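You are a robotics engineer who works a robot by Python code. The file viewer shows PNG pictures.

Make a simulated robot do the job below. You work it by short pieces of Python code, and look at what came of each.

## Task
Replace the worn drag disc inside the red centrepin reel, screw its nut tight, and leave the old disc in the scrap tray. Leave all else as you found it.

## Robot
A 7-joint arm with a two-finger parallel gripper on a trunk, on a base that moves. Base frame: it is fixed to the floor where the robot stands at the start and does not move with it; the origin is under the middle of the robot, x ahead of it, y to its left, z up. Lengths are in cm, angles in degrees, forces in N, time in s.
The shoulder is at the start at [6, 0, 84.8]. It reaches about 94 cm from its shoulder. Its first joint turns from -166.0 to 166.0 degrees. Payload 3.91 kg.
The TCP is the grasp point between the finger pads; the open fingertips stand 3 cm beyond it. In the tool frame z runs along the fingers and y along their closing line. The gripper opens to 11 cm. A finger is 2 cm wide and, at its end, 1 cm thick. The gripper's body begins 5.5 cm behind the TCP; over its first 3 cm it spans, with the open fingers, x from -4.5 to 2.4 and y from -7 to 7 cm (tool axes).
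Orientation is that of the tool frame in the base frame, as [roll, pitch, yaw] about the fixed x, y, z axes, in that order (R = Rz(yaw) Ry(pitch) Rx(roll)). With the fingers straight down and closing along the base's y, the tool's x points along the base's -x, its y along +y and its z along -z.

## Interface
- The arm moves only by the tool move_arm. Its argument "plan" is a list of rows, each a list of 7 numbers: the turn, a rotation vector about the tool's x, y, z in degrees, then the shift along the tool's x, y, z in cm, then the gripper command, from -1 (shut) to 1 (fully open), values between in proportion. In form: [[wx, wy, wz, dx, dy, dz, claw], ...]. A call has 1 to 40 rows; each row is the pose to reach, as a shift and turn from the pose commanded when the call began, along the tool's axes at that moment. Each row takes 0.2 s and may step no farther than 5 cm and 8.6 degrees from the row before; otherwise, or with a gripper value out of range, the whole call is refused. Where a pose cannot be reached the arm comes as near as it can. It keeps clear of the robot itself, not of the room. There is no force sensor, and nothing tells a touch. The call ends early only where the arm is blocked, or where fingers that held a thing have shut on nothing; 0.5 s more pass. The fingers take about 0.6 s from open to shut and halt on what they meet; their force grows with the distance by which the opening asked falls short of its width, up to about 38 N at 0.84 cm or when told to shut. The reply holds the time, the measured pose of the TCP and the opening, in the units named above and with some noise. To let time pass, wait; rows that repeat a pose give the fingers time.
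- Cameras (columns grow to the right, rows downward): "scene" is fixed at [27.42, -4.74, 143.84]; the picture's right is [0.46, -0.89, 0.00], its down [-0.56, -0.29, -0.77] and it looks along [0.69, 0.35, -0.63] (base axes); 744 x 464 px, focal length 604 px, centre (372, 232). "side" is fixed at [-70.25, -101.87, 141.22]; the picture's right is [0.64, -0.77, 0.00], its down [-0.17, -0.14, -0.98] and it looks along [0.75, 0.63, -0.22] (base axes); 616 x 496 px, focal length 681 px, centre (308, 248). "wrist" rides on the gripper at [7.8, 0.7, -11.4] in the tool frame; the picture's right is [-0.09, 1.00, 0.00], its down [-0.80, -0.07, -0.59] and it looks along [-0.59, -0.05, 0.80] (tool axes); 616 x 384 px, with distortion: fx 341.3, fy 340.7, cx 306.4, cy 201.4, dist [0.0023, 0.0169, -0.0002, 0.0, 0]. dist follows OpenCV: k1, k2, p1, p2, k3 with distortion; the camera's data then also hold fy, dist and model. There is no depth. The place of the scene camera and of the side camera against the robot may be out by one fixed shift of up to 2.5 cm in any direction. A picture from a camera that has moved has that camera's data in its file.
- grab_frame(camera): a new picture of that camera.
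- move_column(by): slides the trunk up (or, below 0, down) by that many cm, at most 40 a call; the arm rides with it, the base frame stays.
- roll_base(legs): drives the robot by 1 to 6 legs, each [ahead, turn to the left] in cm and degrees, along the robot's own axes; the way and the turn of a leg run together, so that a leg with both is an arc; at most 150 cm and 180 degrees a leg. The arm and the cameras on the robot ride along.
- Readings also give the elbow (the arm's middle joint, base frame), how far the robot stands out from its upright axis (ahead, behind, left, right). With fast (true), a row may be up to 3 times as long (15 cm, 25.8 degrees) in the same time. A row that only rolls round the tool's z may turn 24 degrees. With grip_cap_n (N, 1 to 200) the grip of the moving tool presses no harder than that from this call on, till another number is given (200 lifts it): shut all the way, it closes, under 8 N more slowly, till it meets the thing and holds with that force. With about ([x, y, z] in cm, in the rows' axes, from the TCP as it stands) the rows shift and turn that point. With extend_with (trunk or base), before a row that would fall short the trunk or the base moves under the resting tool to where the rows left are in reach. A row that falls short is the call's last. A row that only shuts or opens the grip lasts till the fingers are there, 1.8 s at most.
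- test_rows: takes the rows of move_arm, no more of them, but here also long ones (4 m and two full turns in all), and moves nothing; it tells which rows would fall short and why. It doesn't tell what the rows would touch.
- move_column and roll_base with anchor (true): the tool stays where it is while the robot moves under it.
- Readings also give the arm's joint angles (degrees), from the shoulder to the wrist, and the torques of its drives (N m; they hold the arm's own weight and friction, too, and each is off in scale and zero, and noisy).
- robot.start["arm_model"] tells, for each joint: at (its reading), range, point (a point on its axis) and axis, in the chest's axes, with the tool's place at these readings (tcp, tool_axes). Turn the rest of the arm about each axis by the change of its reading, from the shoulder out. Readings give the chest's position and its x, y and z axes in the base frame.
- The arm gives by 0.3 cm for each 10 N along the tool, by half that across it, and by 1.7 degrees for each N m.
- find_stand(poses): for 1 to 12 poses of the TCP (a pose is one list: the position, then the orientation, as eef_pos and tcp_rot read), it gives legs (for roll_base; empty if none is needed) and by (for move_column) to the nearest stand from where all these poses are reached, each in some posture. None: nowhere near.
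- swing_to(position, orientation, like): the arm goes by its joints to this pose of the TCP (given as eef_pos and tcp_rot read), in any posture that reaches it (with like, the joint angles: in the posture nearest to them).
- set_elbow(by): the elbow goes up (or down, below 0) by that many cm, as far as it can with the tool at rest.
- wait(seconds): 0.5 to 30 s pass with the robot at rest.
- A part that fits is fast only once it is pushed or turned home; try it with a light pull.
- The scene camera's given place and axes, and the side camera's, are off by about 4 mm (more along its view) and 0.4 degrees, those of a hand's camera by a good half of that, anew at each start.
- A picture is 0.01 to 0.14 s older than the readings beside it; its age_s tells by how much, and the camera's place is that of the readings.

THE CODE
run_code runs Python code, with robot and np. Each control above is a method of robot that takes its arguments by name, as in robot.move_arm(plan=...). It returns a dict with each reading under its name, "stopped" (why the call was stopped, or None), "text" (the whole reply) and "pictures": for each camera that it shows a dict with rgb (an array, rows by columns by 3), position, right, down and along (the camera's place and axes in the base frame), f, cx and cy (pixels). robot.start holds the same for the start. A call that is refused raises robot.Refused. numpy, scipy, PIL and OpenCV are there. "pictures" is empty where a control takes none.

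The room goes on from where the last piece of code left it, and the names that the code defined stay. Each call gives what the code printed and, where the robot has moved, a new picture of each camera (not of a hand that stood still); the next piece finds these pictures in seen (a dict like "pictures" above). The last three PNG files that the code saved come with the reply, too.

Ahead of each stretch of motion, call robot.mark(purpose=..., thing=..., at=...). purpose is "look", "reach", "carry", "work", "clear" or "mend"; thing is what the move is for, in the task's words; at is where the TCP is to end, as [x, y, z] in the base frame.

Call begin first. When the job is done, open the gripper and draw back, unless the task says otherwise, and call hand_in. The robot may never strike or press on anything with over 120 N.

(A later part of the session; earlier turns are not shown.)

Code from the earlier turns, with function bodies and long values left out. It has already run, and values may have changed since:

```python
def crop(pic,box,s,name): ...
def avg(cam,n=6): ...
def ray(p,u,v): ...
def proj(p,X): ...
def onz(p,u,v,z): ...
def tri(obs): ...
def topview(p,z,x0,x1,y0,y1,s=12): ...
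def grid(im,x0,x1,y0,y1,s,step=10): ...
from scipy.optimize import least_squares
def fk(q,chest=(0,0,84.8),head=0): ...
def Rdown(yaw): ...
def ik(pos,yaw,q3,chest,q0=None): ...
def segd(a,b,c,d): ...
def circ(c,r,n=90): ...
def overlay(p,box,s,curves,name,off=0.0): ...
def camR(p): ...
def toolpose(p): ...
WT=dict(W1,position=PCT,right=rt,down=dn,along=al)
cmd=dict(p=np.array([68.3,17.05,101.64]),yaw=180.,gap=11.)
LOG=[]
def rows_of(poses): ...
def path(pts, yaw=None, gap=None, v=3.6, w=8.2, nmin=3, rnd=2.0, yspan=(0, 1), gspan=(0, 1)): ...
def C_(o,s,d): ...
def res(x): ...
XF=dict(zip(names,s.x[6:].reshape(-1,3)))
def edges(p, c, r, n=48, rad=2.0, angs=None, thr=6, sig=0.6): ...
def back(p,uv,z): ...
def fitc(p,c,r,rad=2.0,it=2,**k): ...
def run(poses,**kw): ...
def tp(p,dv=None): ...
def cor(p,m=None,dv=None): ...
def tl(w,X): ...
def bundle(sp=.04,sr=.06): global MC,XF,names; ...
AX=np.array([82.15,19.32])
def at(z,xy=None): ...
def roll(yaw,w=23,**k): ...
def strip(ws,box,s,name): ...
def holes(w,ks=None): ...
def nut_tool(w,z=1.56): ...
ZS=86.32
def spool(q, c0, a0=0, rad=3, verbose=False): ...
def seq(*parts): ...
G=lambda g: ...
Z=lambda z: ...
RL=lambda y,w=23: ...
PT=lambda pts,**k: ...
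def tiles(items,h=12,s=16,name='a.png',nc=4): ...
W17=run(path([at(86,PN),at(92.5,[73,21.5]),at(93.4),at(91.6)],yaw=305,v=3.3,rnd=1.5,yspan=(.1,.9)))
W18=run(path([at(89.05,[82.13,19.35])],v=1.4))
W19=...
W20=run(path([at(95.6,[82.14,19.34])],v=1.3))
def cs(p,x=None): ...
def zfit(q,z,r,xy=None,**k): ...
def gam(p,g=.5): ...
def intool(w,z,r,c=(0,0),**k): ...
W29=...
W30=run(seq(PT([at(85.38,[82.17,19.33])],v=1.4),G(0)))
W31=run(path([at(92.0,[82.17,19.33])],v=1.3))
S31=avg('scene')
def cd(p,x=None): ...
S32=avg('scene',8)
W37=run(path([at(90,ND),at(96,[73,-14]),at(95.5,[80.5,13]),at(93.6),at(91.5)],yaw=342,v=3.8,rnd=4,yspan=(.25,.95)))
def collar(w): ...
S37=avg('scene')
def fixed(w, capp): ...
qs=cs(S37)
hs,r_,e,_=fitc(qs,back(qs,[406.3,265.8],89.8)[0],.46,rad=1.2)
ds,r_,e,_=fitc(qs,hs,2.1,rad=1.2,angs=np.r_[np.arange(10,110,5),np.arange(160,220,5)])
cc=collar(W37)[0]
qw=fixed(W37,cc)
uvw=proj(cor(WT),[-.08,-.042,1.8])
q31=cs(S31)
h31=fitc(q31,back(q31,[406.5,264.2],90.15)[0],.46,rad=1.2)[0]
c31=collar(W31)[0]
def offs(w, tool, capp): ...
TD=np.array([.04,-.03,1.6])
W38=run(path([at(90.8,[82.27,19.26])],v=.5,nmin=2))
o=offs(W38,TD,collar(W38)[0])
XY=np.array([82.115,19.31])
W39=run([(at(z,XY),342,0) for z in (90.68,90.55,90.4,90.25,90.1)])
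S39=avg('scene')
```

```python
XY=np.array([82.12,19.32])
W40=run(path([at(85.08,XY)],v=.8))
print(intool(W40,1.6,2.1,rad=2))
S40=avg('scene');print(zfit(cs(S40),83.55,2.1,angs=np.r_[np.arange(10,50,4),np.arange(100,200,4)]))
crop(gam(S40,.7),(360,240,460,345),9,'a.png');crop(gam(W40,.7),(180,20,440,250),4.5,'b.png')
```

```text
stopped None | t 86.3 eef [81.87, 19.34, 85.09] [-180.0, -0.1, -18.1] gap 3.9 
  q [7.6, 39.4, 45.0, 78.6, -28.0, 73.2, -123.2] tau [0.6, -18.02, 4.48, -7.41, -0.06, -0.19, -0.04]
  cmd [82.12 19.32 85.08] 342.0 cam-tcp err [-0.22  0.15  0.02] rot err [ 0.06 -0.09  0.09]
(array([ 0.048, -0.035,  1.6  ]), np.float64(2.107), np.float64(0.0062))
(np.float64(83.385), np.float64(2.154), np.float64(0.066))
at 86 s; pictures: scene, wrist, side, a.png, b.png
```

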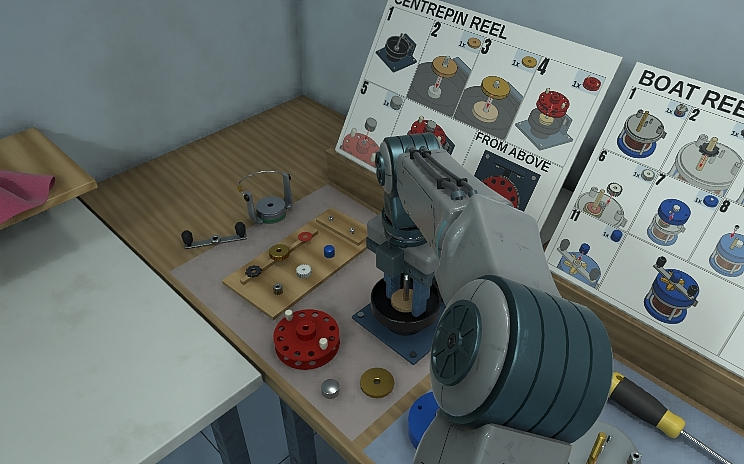

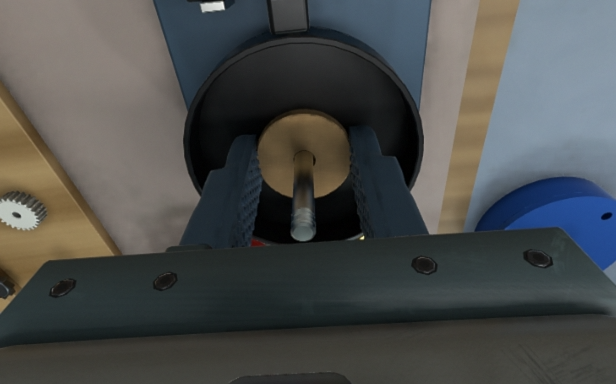

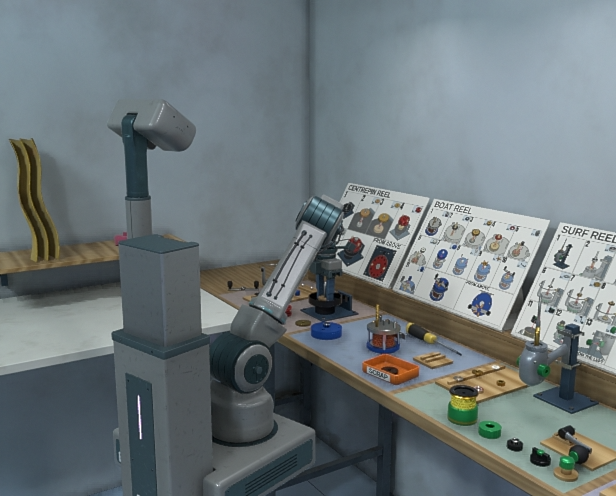

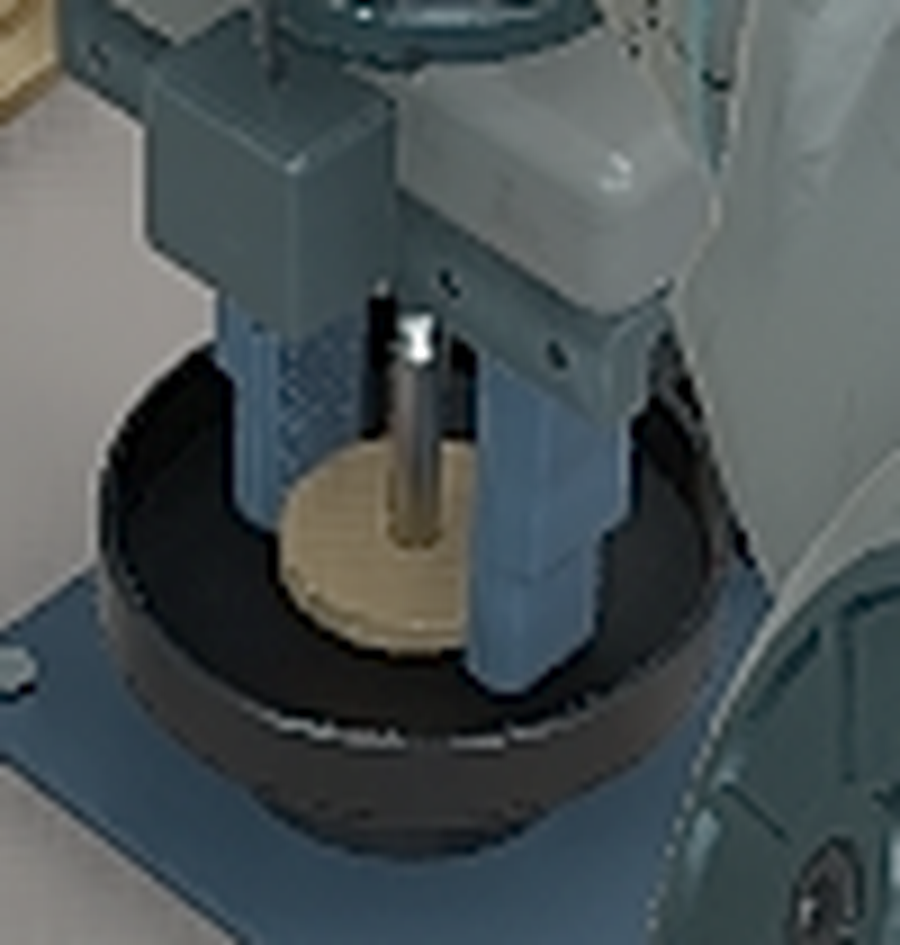

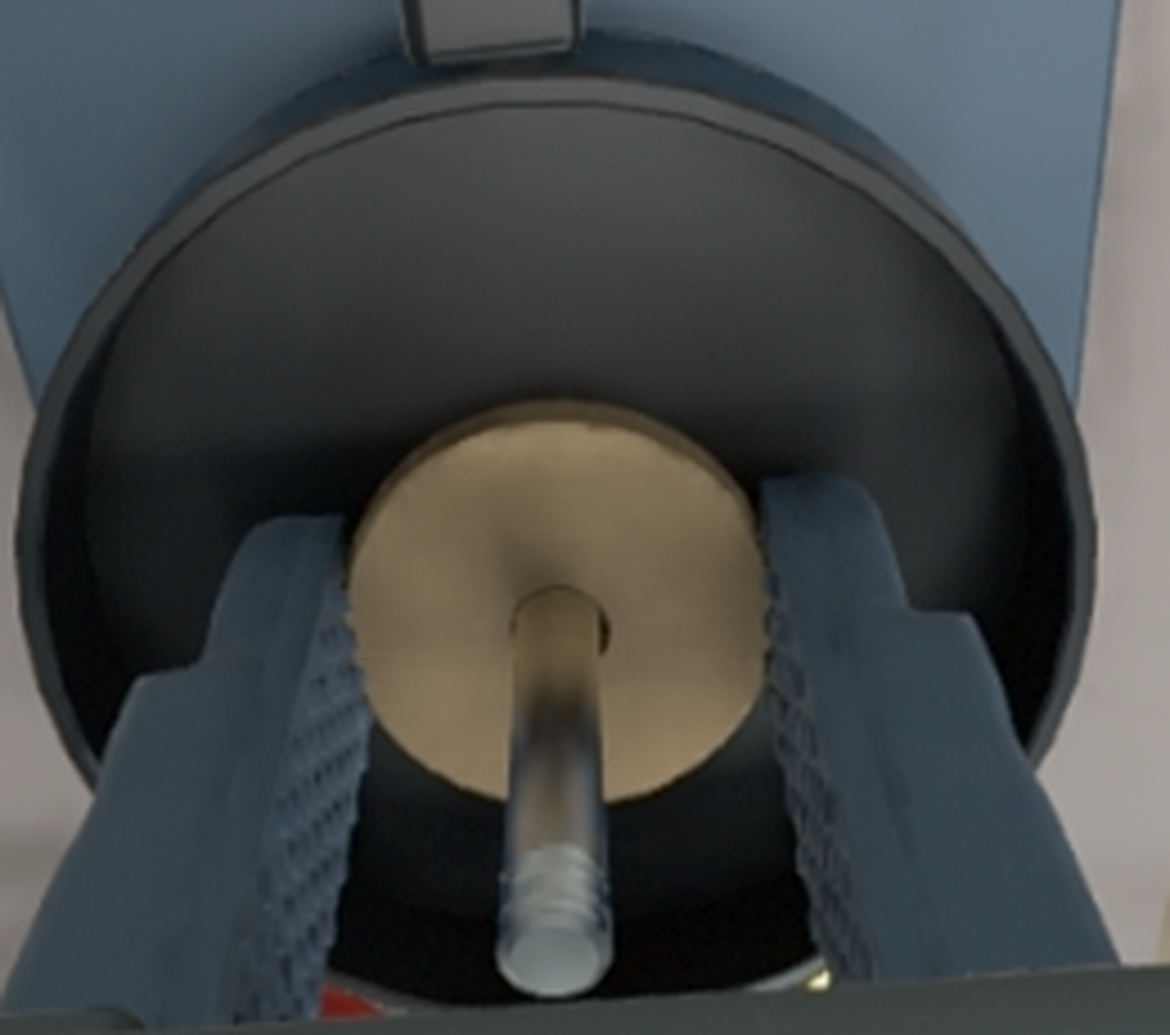

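```python
W41=run(seq(G(5.6)));print(intool(W41,1.6,2.1,rad=2))
PB2=np.array([70.68,17.99])
robot.mark(purpose='reach',thing='brass disc of the centrepin reel',at=at(81.06,PB2).tolist())
W42=run(path([at(92.6,XY),at(91.8,[76.5,18.7]),at(86,PB2),at(81.6,PB2)],v=3,rnd=1.8)+[(at(81.22,PB2),342,5.6),(at(81.06,PB2),342,5.6)])
print(intool(W42,1.95,2.25))
S42=avg('scene');crop(gam(S42,.7),(300,230,470,410),6,'a.png');strip([gam(W41,.7),gam(W42,.7)],(190,0,430,240),3.2,'b.png')
```

```text
stopped None | t 86.9 eef [81.87, 19.34, 85.06] [-180.0, -0.1, -18.1] gap 5.61 
  q [7.6, 39.4, 45.0, 78.6, -28.0, 73.2, -123.2] tau [1.02, -19.59, 5.14, -7.84, 0.06, -0.01, -0.09]
  cmd [82.12 19.32 85.08] 342.0 cam-tcp err [-0.22  0.16 -0.01] rot err [ 0.05 -0.09  0.09]
(array([ 0.031, -0.025,  1.6  ]), np.float64(2.111), np.float64(0.007))
stopped None | t 89.8 eef [70.51, 17.99, 81.0] [-180.0, -0.1, -18.1] gap 5.61 
  q [14.7, 25.9, 47.7, 107.3, -22.9, 56.7, -119.0] tau [0.66, -13.75, 3.85, -7.65, 0.05, -0.02, -0.09]
  cmd [70.68 17.99 81.06] 342.0 cam-tcp err [-0.21  0.09  0.06] rot err [-0.   -0.12  0.06]
(array([ 0.049, -0.107,  1.95 ]), np.float64(2.249), np.float64(0.0048))
at 90 s; pictures: scene, wrist, side, a.png, b.png
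```

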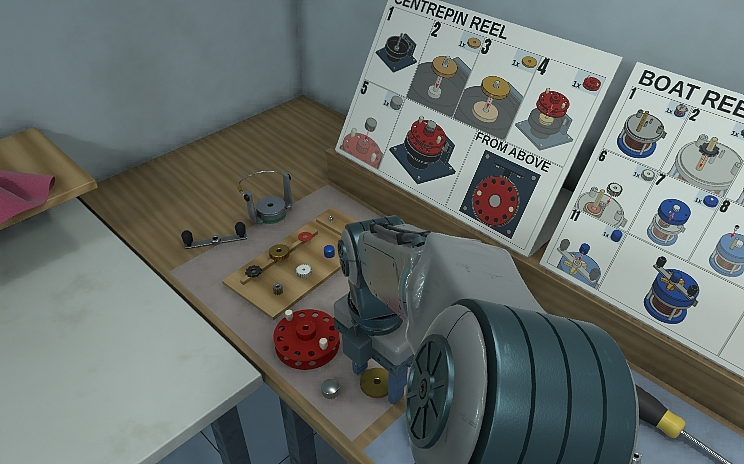

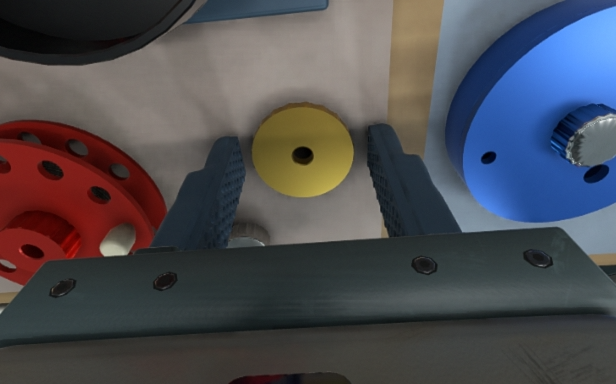

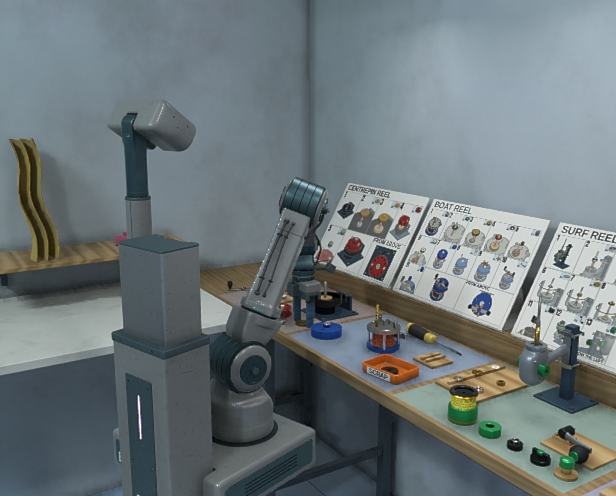

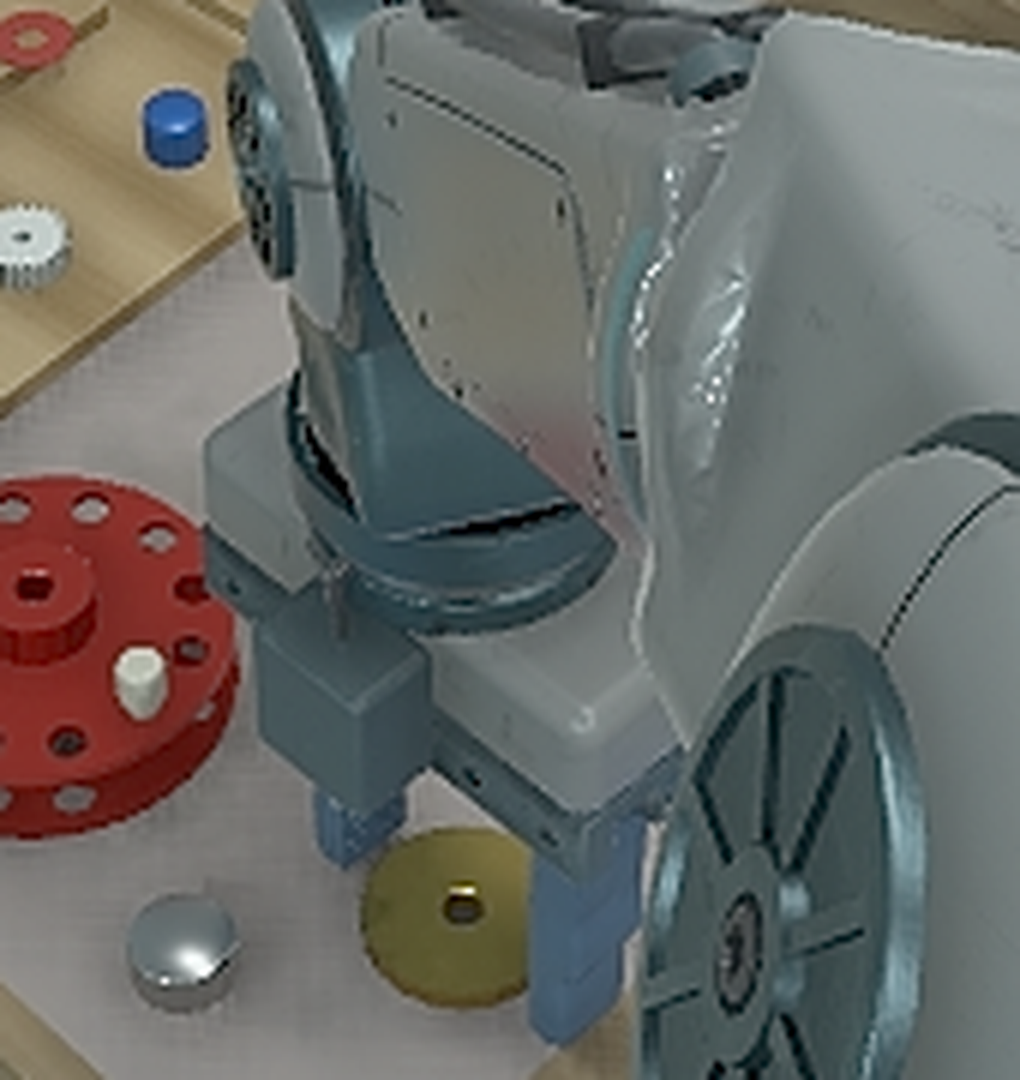

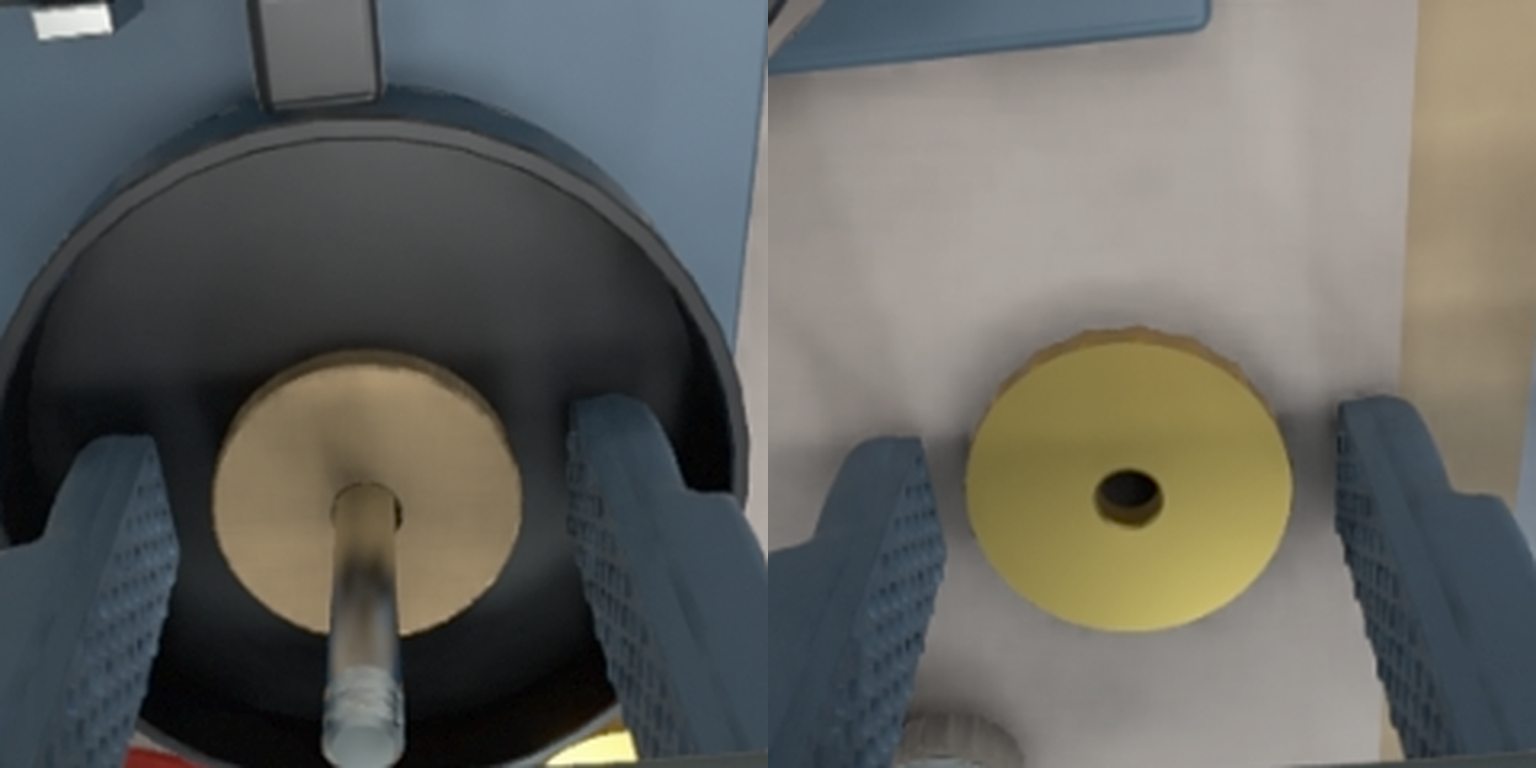

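```python
def cup(w,z=84.1,r=4.93):
    y=w['cmd']['yaw'];q=cor(gam(w,.7));c=at(z)
    for it in range(2):
        E=edges(q,c,r,angs=y+np.r_[np.arange(-112,-30,2),np.arange(30,112,2)],rad=2.2 if it==0 else 1.2,thr=3);B=back(q,E,z)
        s=least_squares(lambda x:np.linalg.norm(B[:,:2]-x[:2],axis=1)-x[2],[c[0],c[1],r],loss='cauchy',f_scale=.015);c=at(z,s.x);r=s.x[2]
    return s.x.round(3),np.median(np.abs(s.fun)).round(4)
for w in (W31,W37,W38,W39): print(cup(w),collar(w)[0].round(3))
W43=run(seq(G(0)));tb=intool(W43,1.95,2.25);print(tb)
assert 4.2<LOG[-1][1]['finger_gap']<4.8
TB=tb[0];XY=AX-(Rdown(342)@TB)[:2]+[.015,.01]
robot.mark(purpose='carry',thing='brass disc of the centrepin reel',at=at(86.05,XY).tolist())
W44=run(path([at(87,PB2),at(93,[77.5,18.8]),at(93,XY),at(91.7,XY)],v=2.8,rnd=2)+[(at(z,XY),342,0) for z in (91.4,91.2,91.1)])
tb=intool(W44,1.95,2.25);print(tb,cup(W44),offs(W44,tb[0],cup(W44)[0]))
S44=avg('scene');crop(gam(S44,.7),(375,240,440,320),12,'a.png');strip([gam(W43,.7),gam(W44,.7)],(240,60,370,210),5.9,'b.png')
```

```text
(array([82.275, 19.306,  4.827]), np.float64(0.008)) [82.188 19.216 82.95 ]
(array([82.203, 19.311,  4.913]), np.float64(0.0219)) [82.343 19.256 82.95 ]
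(array([82.225, 19.3  ,  4.969]), np.float64(0.0061)) [82.157 19.331 82.95 ]
(array([82.287, 19.287,  4.946]), np.float64(0.0075)) [82.207 19.329 82.95 ]
stopped None | t 90.8 eef [70.52, 18.0, 80.99] [-180.0, -0.1, -18.1] gap 4.5 
  q [14.7, 25.9, 47.7, 107.3, -22.9, 56.7, -119.0] tau [0.76, -13.88, 4.07, -7.54, 0.07, -0.05, -0.1]
  cmd [70.68 17.99 81.06] 342.0 cam-tcp err [-0.2   0.1   0.05] rot err [ 0.03 -0.13  0.06]
(array([ 0.044, -0.031,  1.95 ]), np.float64(2.251), np.float64(0.0046))
stopped None | t 93.9 eef [81.87, 19.39, 91.04] [-180.0, -0.1, -18.1] gap 4.5 
  q [6.7, 37.0, 45.4, 71.9, -25.8, 81.1, -125.4] tau [0.31, -19.01, 4.74, -8.42, 0.0, -0.08, -0.08]
  cmd [82.11 19.31 91.1 ] 342.0 cam-tcp err [-0.18  0.07  0.05] rot err [-0.01 -0.09 -0.1 ]
(array([ 0.053, -0.036,  1.95 ]), np.float64(2.249), np.float64(0.0061)) (array([82.251, 19.312,  4.968]), np.float64(0.0084)) [-0.07589541  0.01997413]
at 94 s; pictures: scene, wrist, side, a.png, b.png
```

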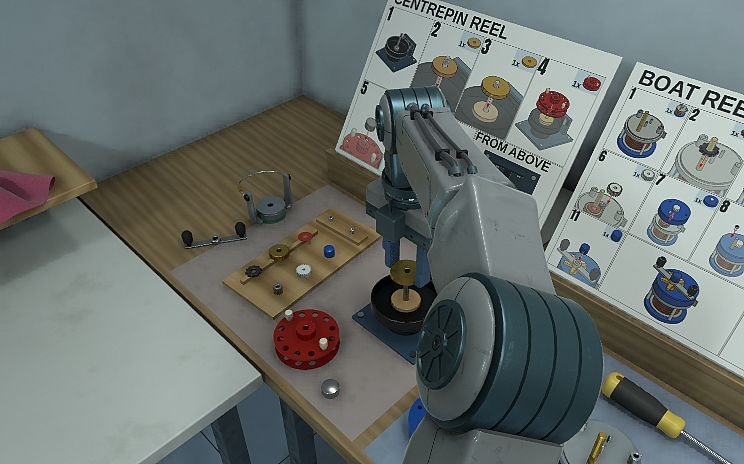

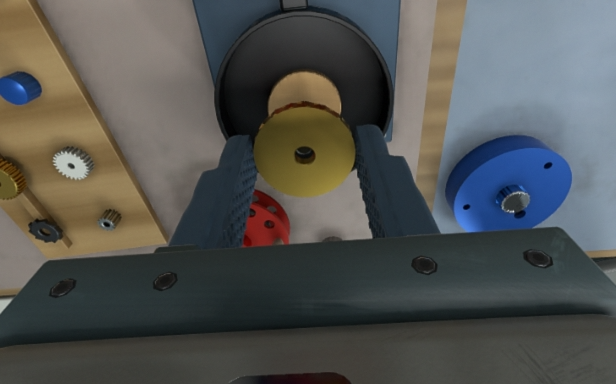

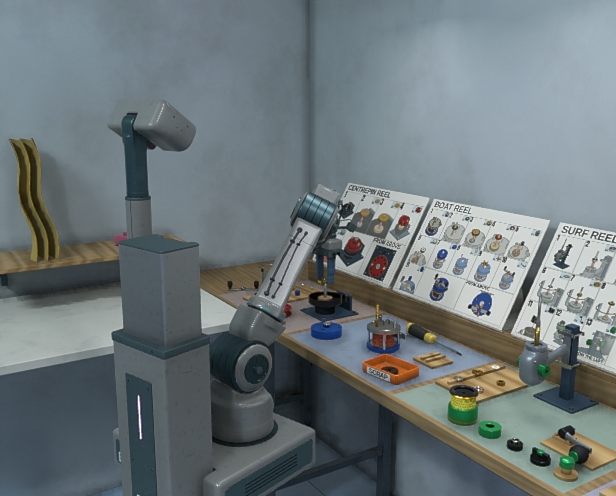

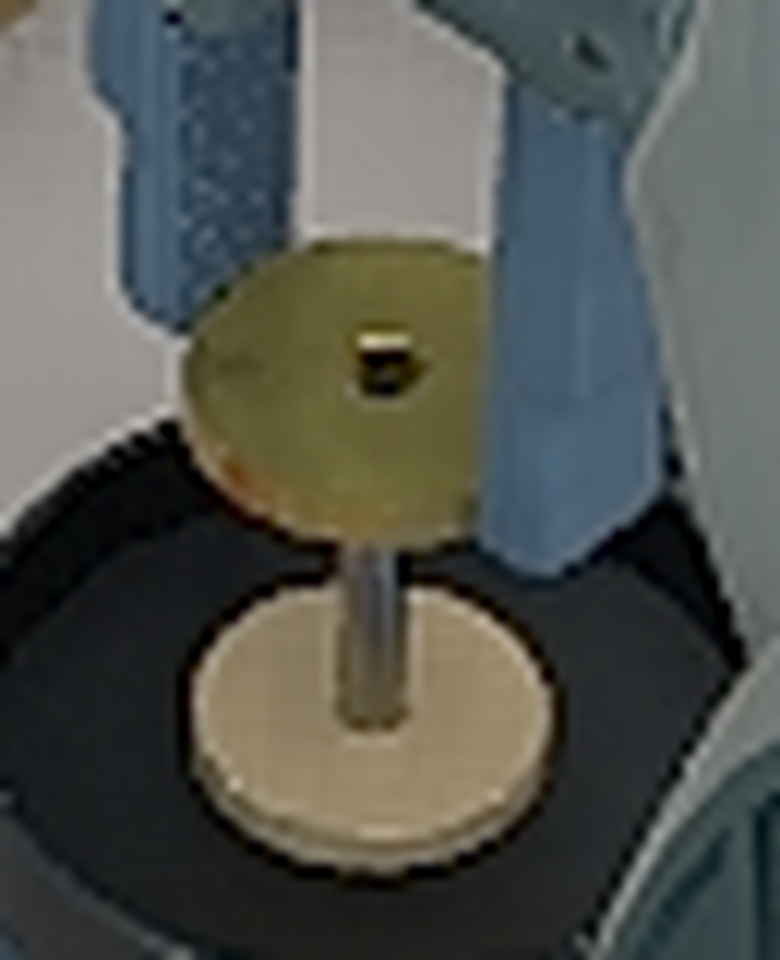

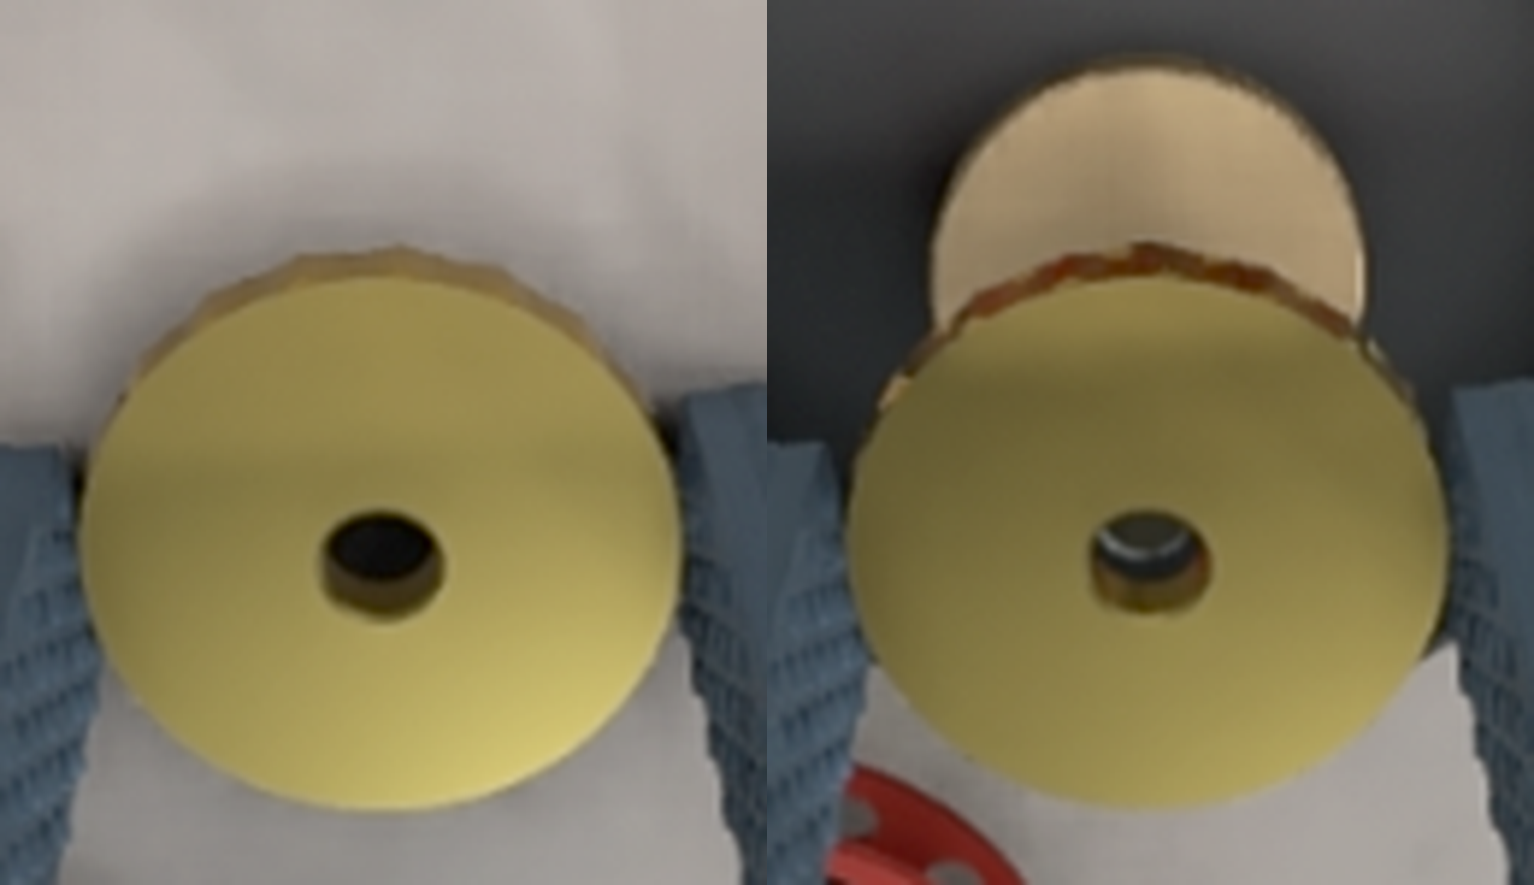

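```python
XY=np.array([82.13,19.33])
W45=run([(at(z,XY),342,0) for z in (90.92,90.74,90.56,90.38)])
tb2=intool(W45,1.95,2.25);print(tb2)
rd=LOG[-1][1]
if rd['joint torques'][1]<-18 and rd['eef_pos'][2]<90.58 and np.linalg.norm(tb2[0]-tb[0])<.06:
    W46=run(path([at(86.03,XY)],v=.8));print(intool(W46,1.95,2.25))
else: W46=W45
S46=avg('scene');crop(gam(S46,.7),(360,240,460,345),9,'a.png');strip([gam(W45,.7),gam(W46,.7)],(220,60,390,240),4.5,'b.png')
```

```text
stopped None | t 94.9 eef [82.0, 19.36, 90.52] [-180.0, -0.1, -18.1] gap 4.5 
  q [6.7, 37.2, 45.3, 72.7, -25.9, 80.2, -125.2] tau [0.89, -19.1, 4.85, -7.72, 0.08, 0.02, -0.06]
  cmd [82.13 19.33 90.38] 342.0 cam-tcp err [-0.19 -0.   -0.02] rot err [-0.03 -0.09  0.05]
(array([ 0.053, -0.035,  1.95 ]), np.float64(2.248), np.float64(0.0048))
stopped None | t 96.7 eef [81.86, 19.36, 86.16] [-180.0, -0.2, -18.2] gap 4.5 
  q [7.0, 38.7, 44.3, 77.4, -27.1, 74.4, -124.0] tau [1.12, -18.32, 4.5, -6.93, 0.04, -0.1, -0.12]
  cmd [82.13 19.33 86.03] 342.0 cam-tcp err [-0.08  0.07  0.24] rot err [-0.03 -0.18 -0.02]
(array([ 0.04 , -0.033,  1.95 ]), np.float64(2.262), np.float64(0.0031))
at 97 s; pictures: scene, wrist, side, a.png, b.png
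```

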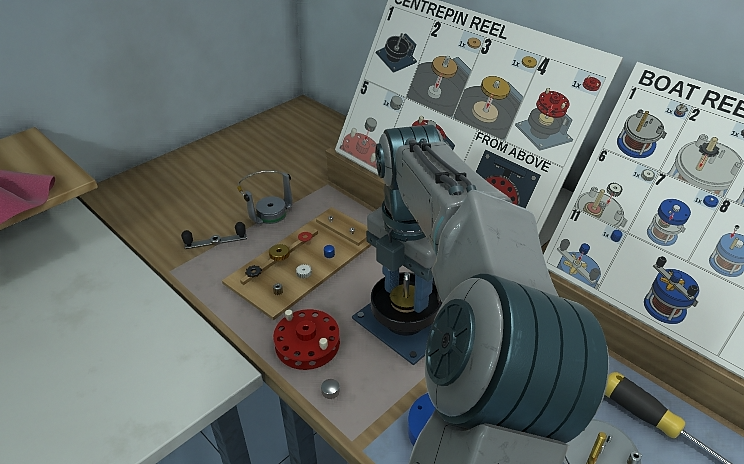

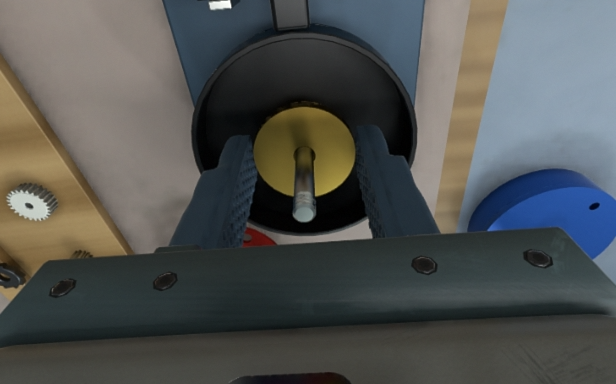

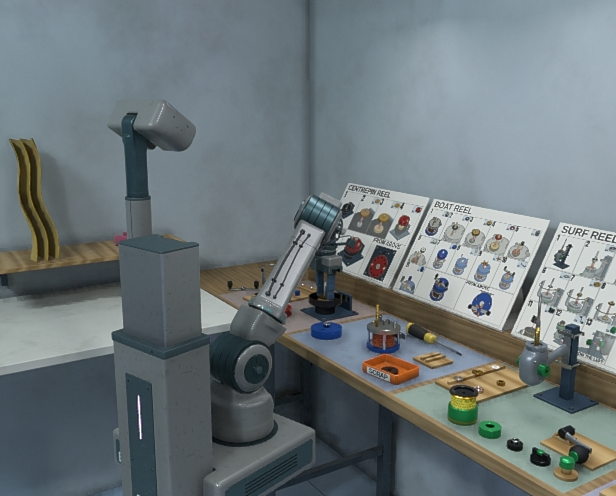

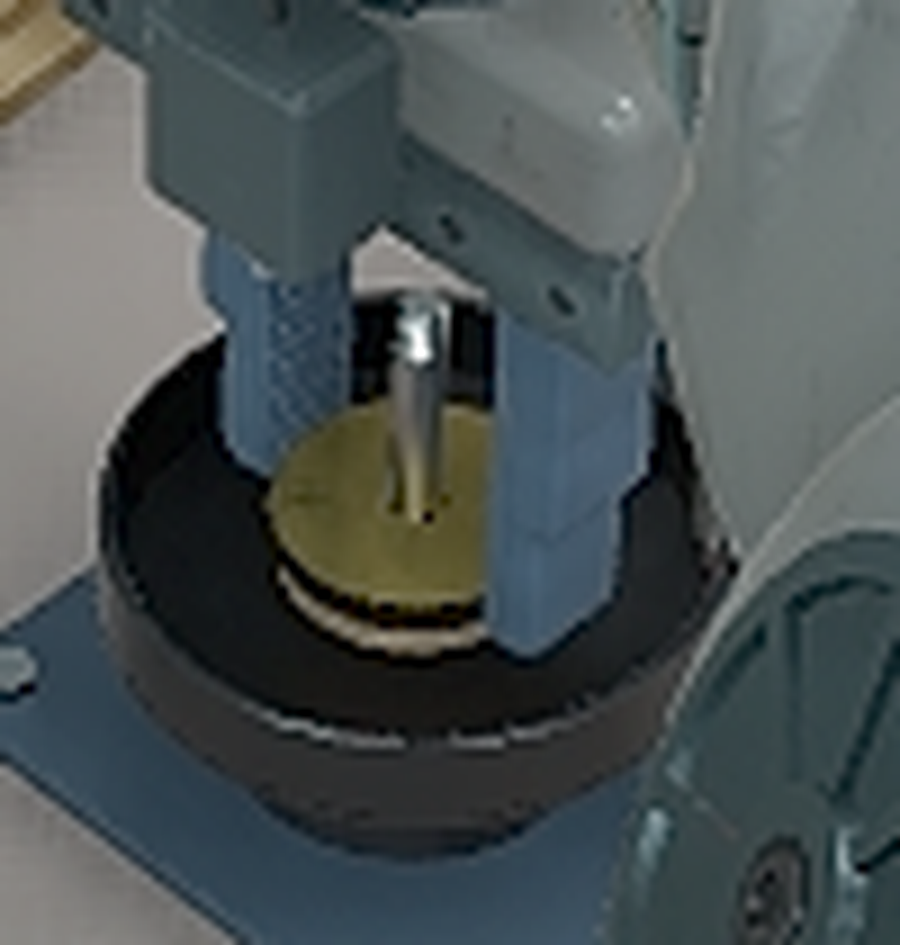

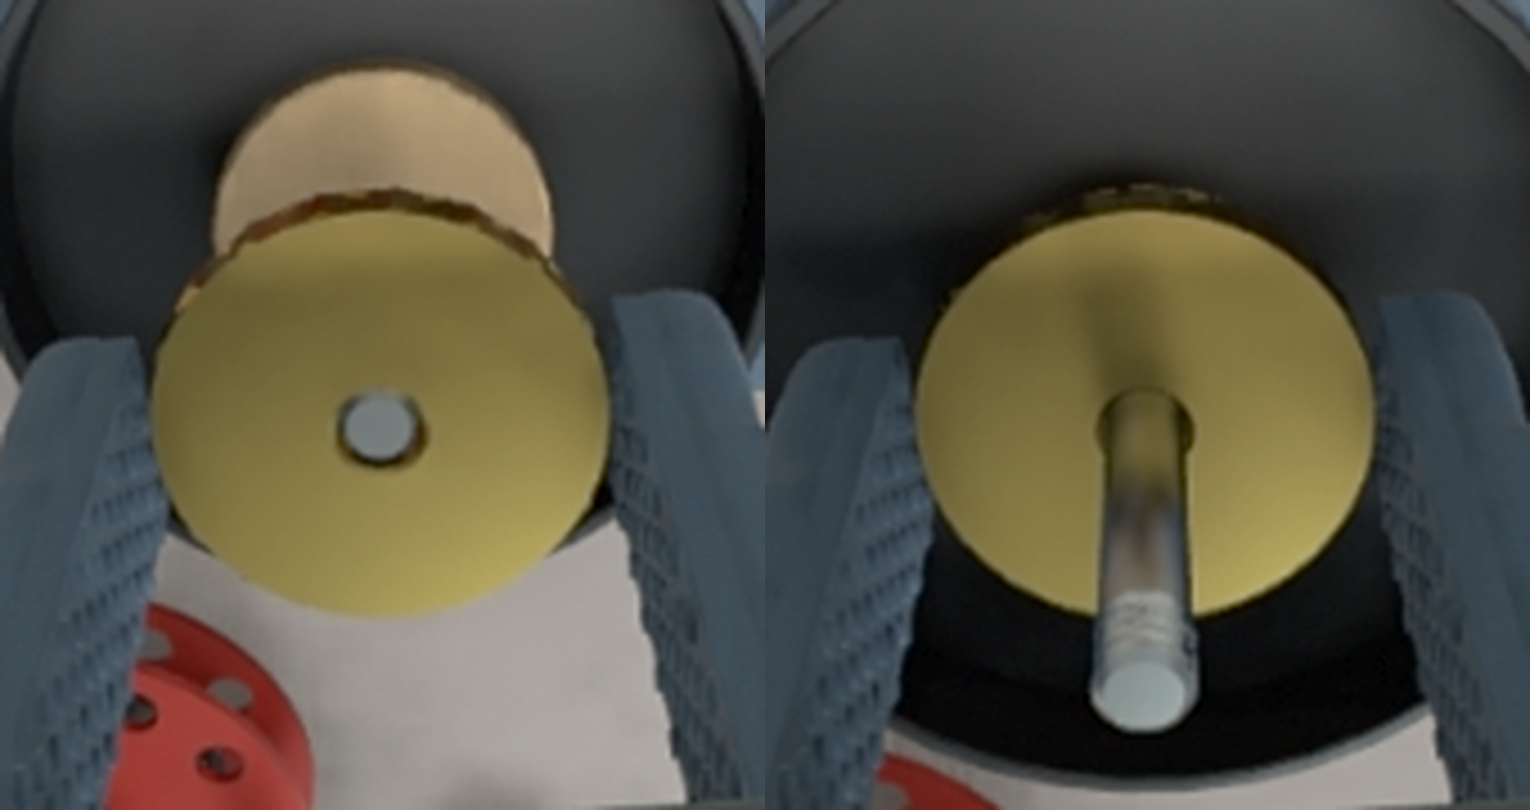

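```python
W47=run(seq(G(5.6)));print(intool(W47,1.85,2.25))
PS2=np.array([72.32,29.97])
robot.mark(purpose='reach',thing='red spool of the centrepin reel',at=at(83.31,PS2).tolist())
W48=run(path([at(92.6,XY),at(91.8,[77.5,24.4]),at(87.5,PS2),at(83.9,PS2)],yaw=305,gap=3.7,v=3,rnd=1.8,yspan=(.2,.8),gspan=(.3,.7))+[(at(83.5,PS2),305,3.7),(at(83.31,PS2),305,3.7)])
sp=spool(cor(W48),at(80.65,PS2));print(sp,tl(W48,sp[0][:3]))
crop(W48,(170,0,450,240),4,'a.png')
```

```text
stopped None | t 97.3 eef [81.9, 19.29, 86.02] [-180.0, -0.2, -18.2] gap 5.59 
  q [7.0, 38.8, 44.2, 77.6, -27.1, 74.1, -123.9] tau [0.81, -19.59, 5.01, -7.91, 0.07, 0.03, -0.12]
  cmd [82.13 19.33 86.03] 342.0 cam-tcp err [-0.18 -0.03  0.01] rot err [-0.06 -0.07 -0.06]
(array([-0.043, -0.041,  1.85 ]), np.float64(2.284), np.float64(0.0033))
stopped None | t 100.2 eef [72.23, 30.07, 83.35] [179.9, 0.1, -55.1] gap 3.81 
  q [-6.6, 32.7, 39.4, 90.0, -22.1, 65.3, -74.0] tau [1.27, -17.49, 4.04, -7.84, 0.05, -0.04, -0.14]
  cmd [72.32 29.97 83.31] 305.0 cam-tcp err [-0.01  0.18  0.  ] rot err [ 0.16  0.05 -0.01]
(array([72.288, 29.988, 80.673,  0.168]), 4, np.float64(0.04)) [-0.033  0.016  2.637]
at 100 s; pictures: scene, wrist, side, a.png
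```

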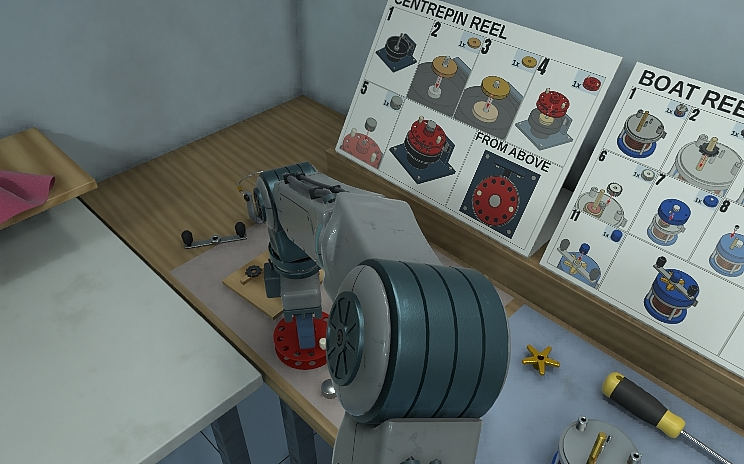

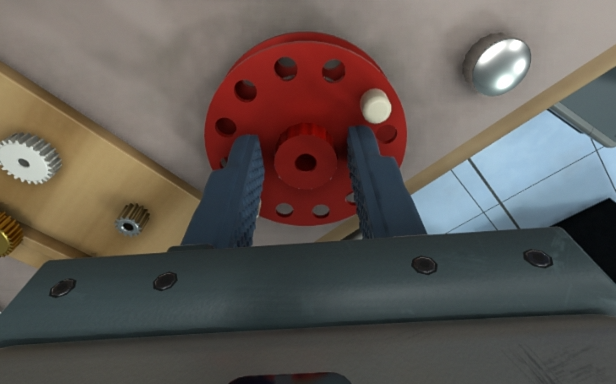

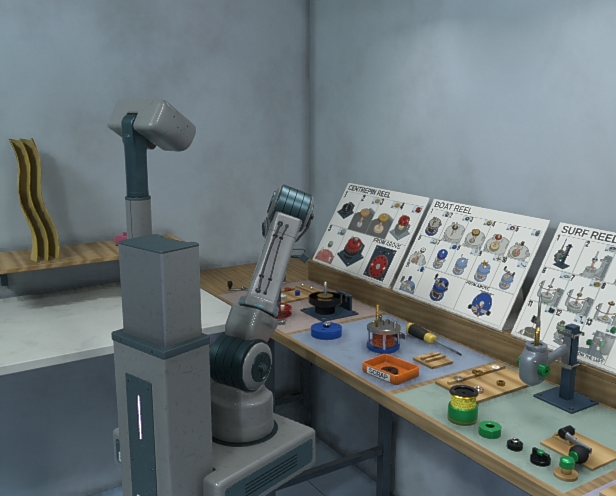

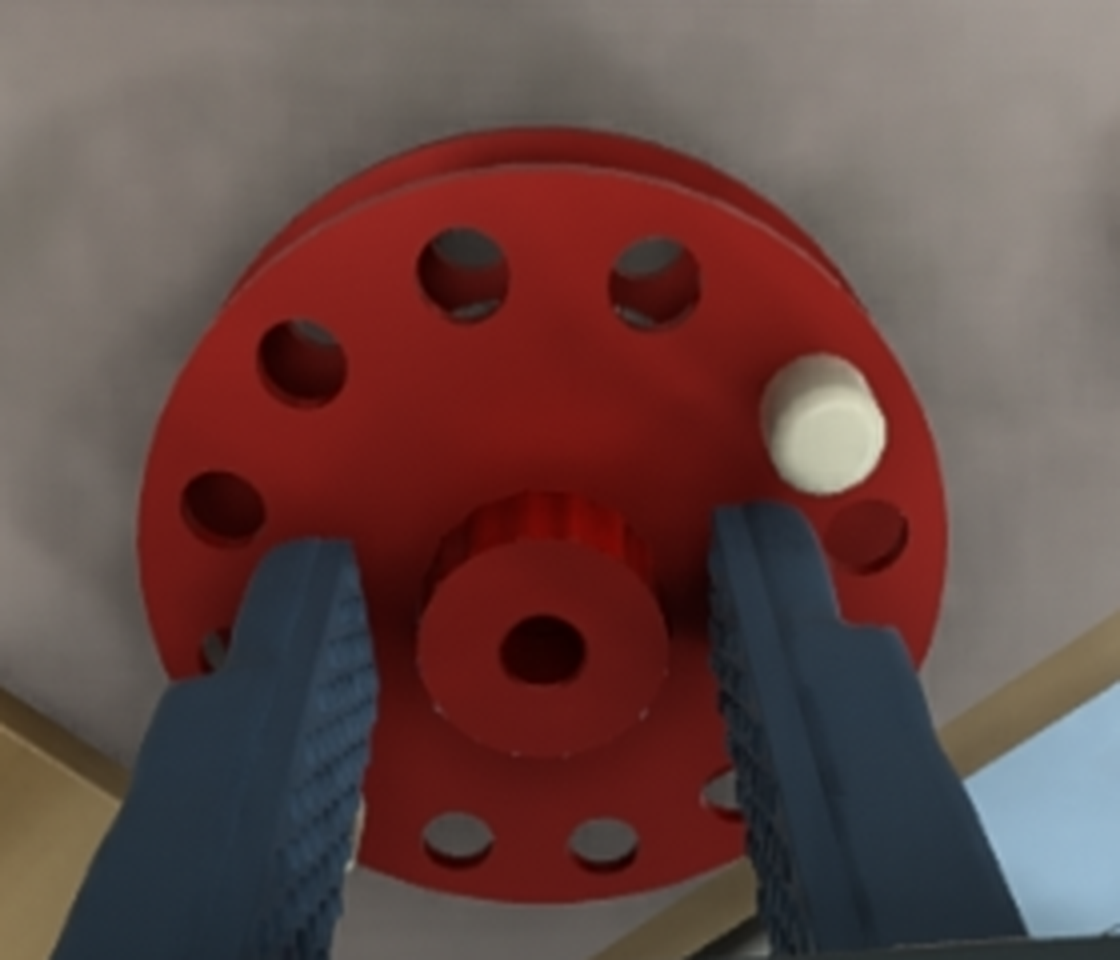

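```python
W49=run(seq(G(0)));sp=spool(cor(W49),at(80.65,PS2));TS=tl(W49,sp[0][:3]);print(sp,TS)
assert 2.5<LOG[-1][1]['finger_gap']<2.9
XY=AX-(Rdown(305)@TS)[:2]+[.025,.015]
robot.mark(purpose='carry',thing='red spool of the centrepin reel',at=at(88.98,XY).tolist())
W50=run(path([at(90,PS2),at(95.4,[78,23.8]),at(95.3,XY),at(94.1,XY)],v=2.7,rnd=2.5)+[(at(z,XY),305,0) for z in (93.8,93.6,93.48)])
sp=spool(cor(W50),at(90.83));print(sp,tl(W50,sp[0][:3]))
def spot(w,X,r,rad=3): return (fitc(cor(w),X,r,rad=rad)[0]-X)[:2].round(3)
for w in (W17,W18,W19,W20,W50):
    s_=spool(cor(w),at(ZS if w is W17 else w['cmd']['p'][2]-2.65))[0]
    print(w['cmd']['p'].round(2),'spool',(s_[:2]-AX).round(3),'bolt',spot(w,XF['B1'],.52),'blue hole',spot(w,XF['b2'],.28))
strip([W20,W50],(150,0,460,240),2.5,'a.png')
```

```text
stopped None | t 100.8 eef [72.24, 30.08, 83.34] [179.9, 0.1, -55.1] gap 2.72 
  q [-6.6, 32.7, 39.4, 89.9, -22.1, 65.3, -74.0] tau [0.82, -17.48, 4.3, -8.27, 0.14, 0.06, -0.14]
  cmd [72.32 29.97 83.31] 305.0 cam-tcp err [-0.01  0.18 -0.01] rot err [ 0.14  0.06 -0.01]
(array([72.322, 30.024, 80.686,  0.236]), 4, np.float64(0.06)) [-0.043 -0.033  2.624]
stopped None | t 104.2 eef [81.98, 19.42, 93.48] [179.9, 0.1, -55.1] gap 2.71 
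  q [2.4, 34.7, 38.2, 68.3, -20.6, 83.5, -92.0] tau [0.79, -19.47, 4.06, -8.65, 0.03, 0.01, -0.1]
  cmd [82.17 19.28 93.48] 305.0 cam-tcp err [-0.11  0.16 -0.05] rot err [ 0.16  0.13 -0.05]
(array([82.175, 19.334, 90.857,  0.237]), 5, np.float64(0.04)) [-0.042 -0.032  2.623]
[82.15 19.32 91.6 ] spool [-0.085  0.092] bolt [-0.116  0.116] blue hole [-0.179  0.101]
[82.13 19.35 89.05] spool [0.009 0.024] bolt [-0.05   0.045] blue hole [-0.149  0.02 ]
[82.13 19.35 89.05] spool [0.036 0.011] bolt [-0.05   0.018] blue hole [-0.154 -0.   ]
[82.14 19.34 95.6 ] spool [ 0.046 -0.001] bolt [-0.029  0.064] blue hole [-0.07   0.055]
[82.17 19.28 93.48] spool [0.025 0.014] bolt [-0.001 -0.086] blue hole [-0.087 -0.095]
at 104 s; pictures: scene, wrist, side, a.png
```

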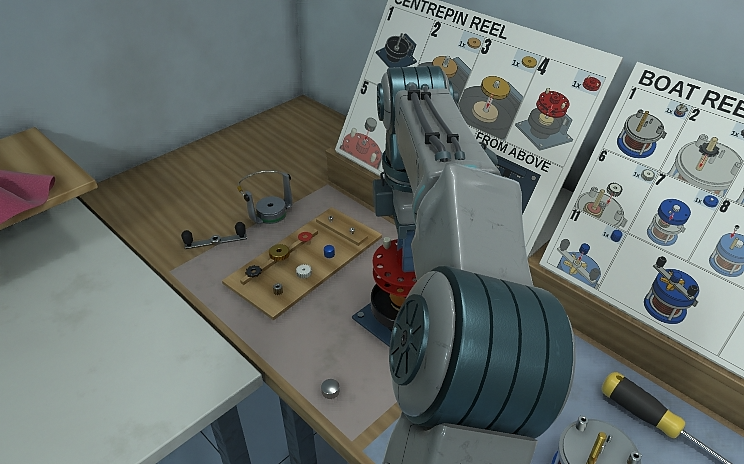

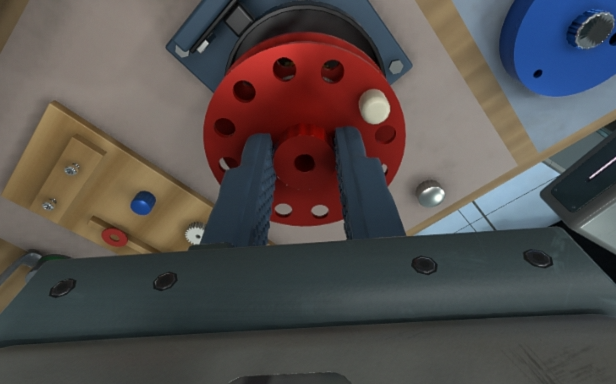

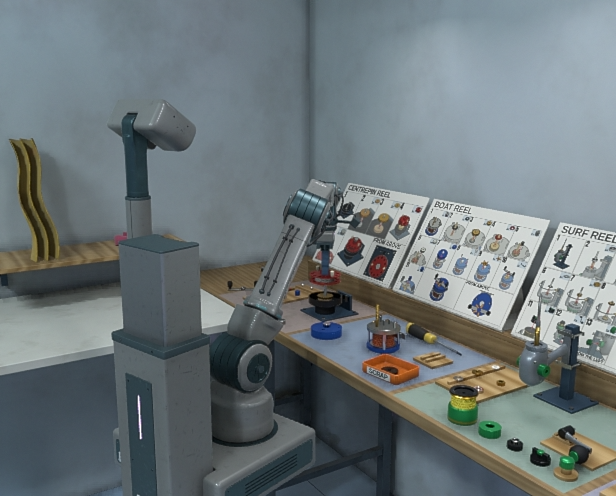

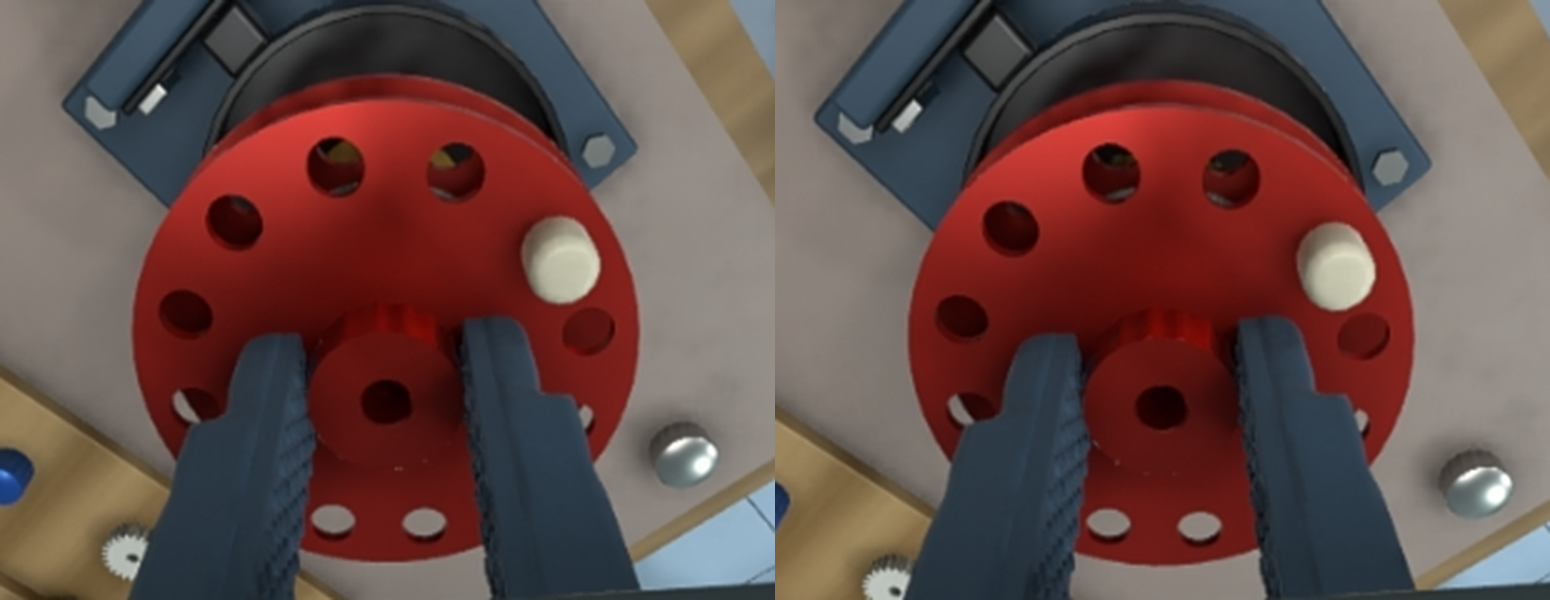

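```python
XY=cmd['p'][:2]+[0,-.045]
W51=run([(at(z,XY),305,0) for z in (93.35,93.2,93.05,92.88,92.7)])
sp=spool(cor(W51),at(90.08));print(sp,tl(W51,sp[0][:3]),spot(W51,XF['B1'],.52),spot(W51,XF['b2'],.28))
D51=avg('side',8);crop(D51,(295,250,365,325),11,'a.png')
```

```text
stopped None | t 105.6 eef [82.03, 19.14, 92.7] [-179.8, 0.2, -55.0] gap 2.71 
  q [2.8, 34.7, 38.1, 69.7, -20.6, 82.1, -92.0] tau [1.55, -19.89, 4.02, -8.28, -0.02, 0.39, -0.05]
  cmd [82.17 19.24 92.7 ] 305.0 cam-tcp err [-0.06  0.05 -0.11] rot err [ 0.22 -0.09  0.05]
(array([82.176, 19.287, 90.083,  0.252]), 5, np.float64(0.06)) [-0.04  -0.032  2.617] [-0.018 -0.003] [-0.135 -0.018]
at 106 s; pictures: scene, wrist, side, a.png
```

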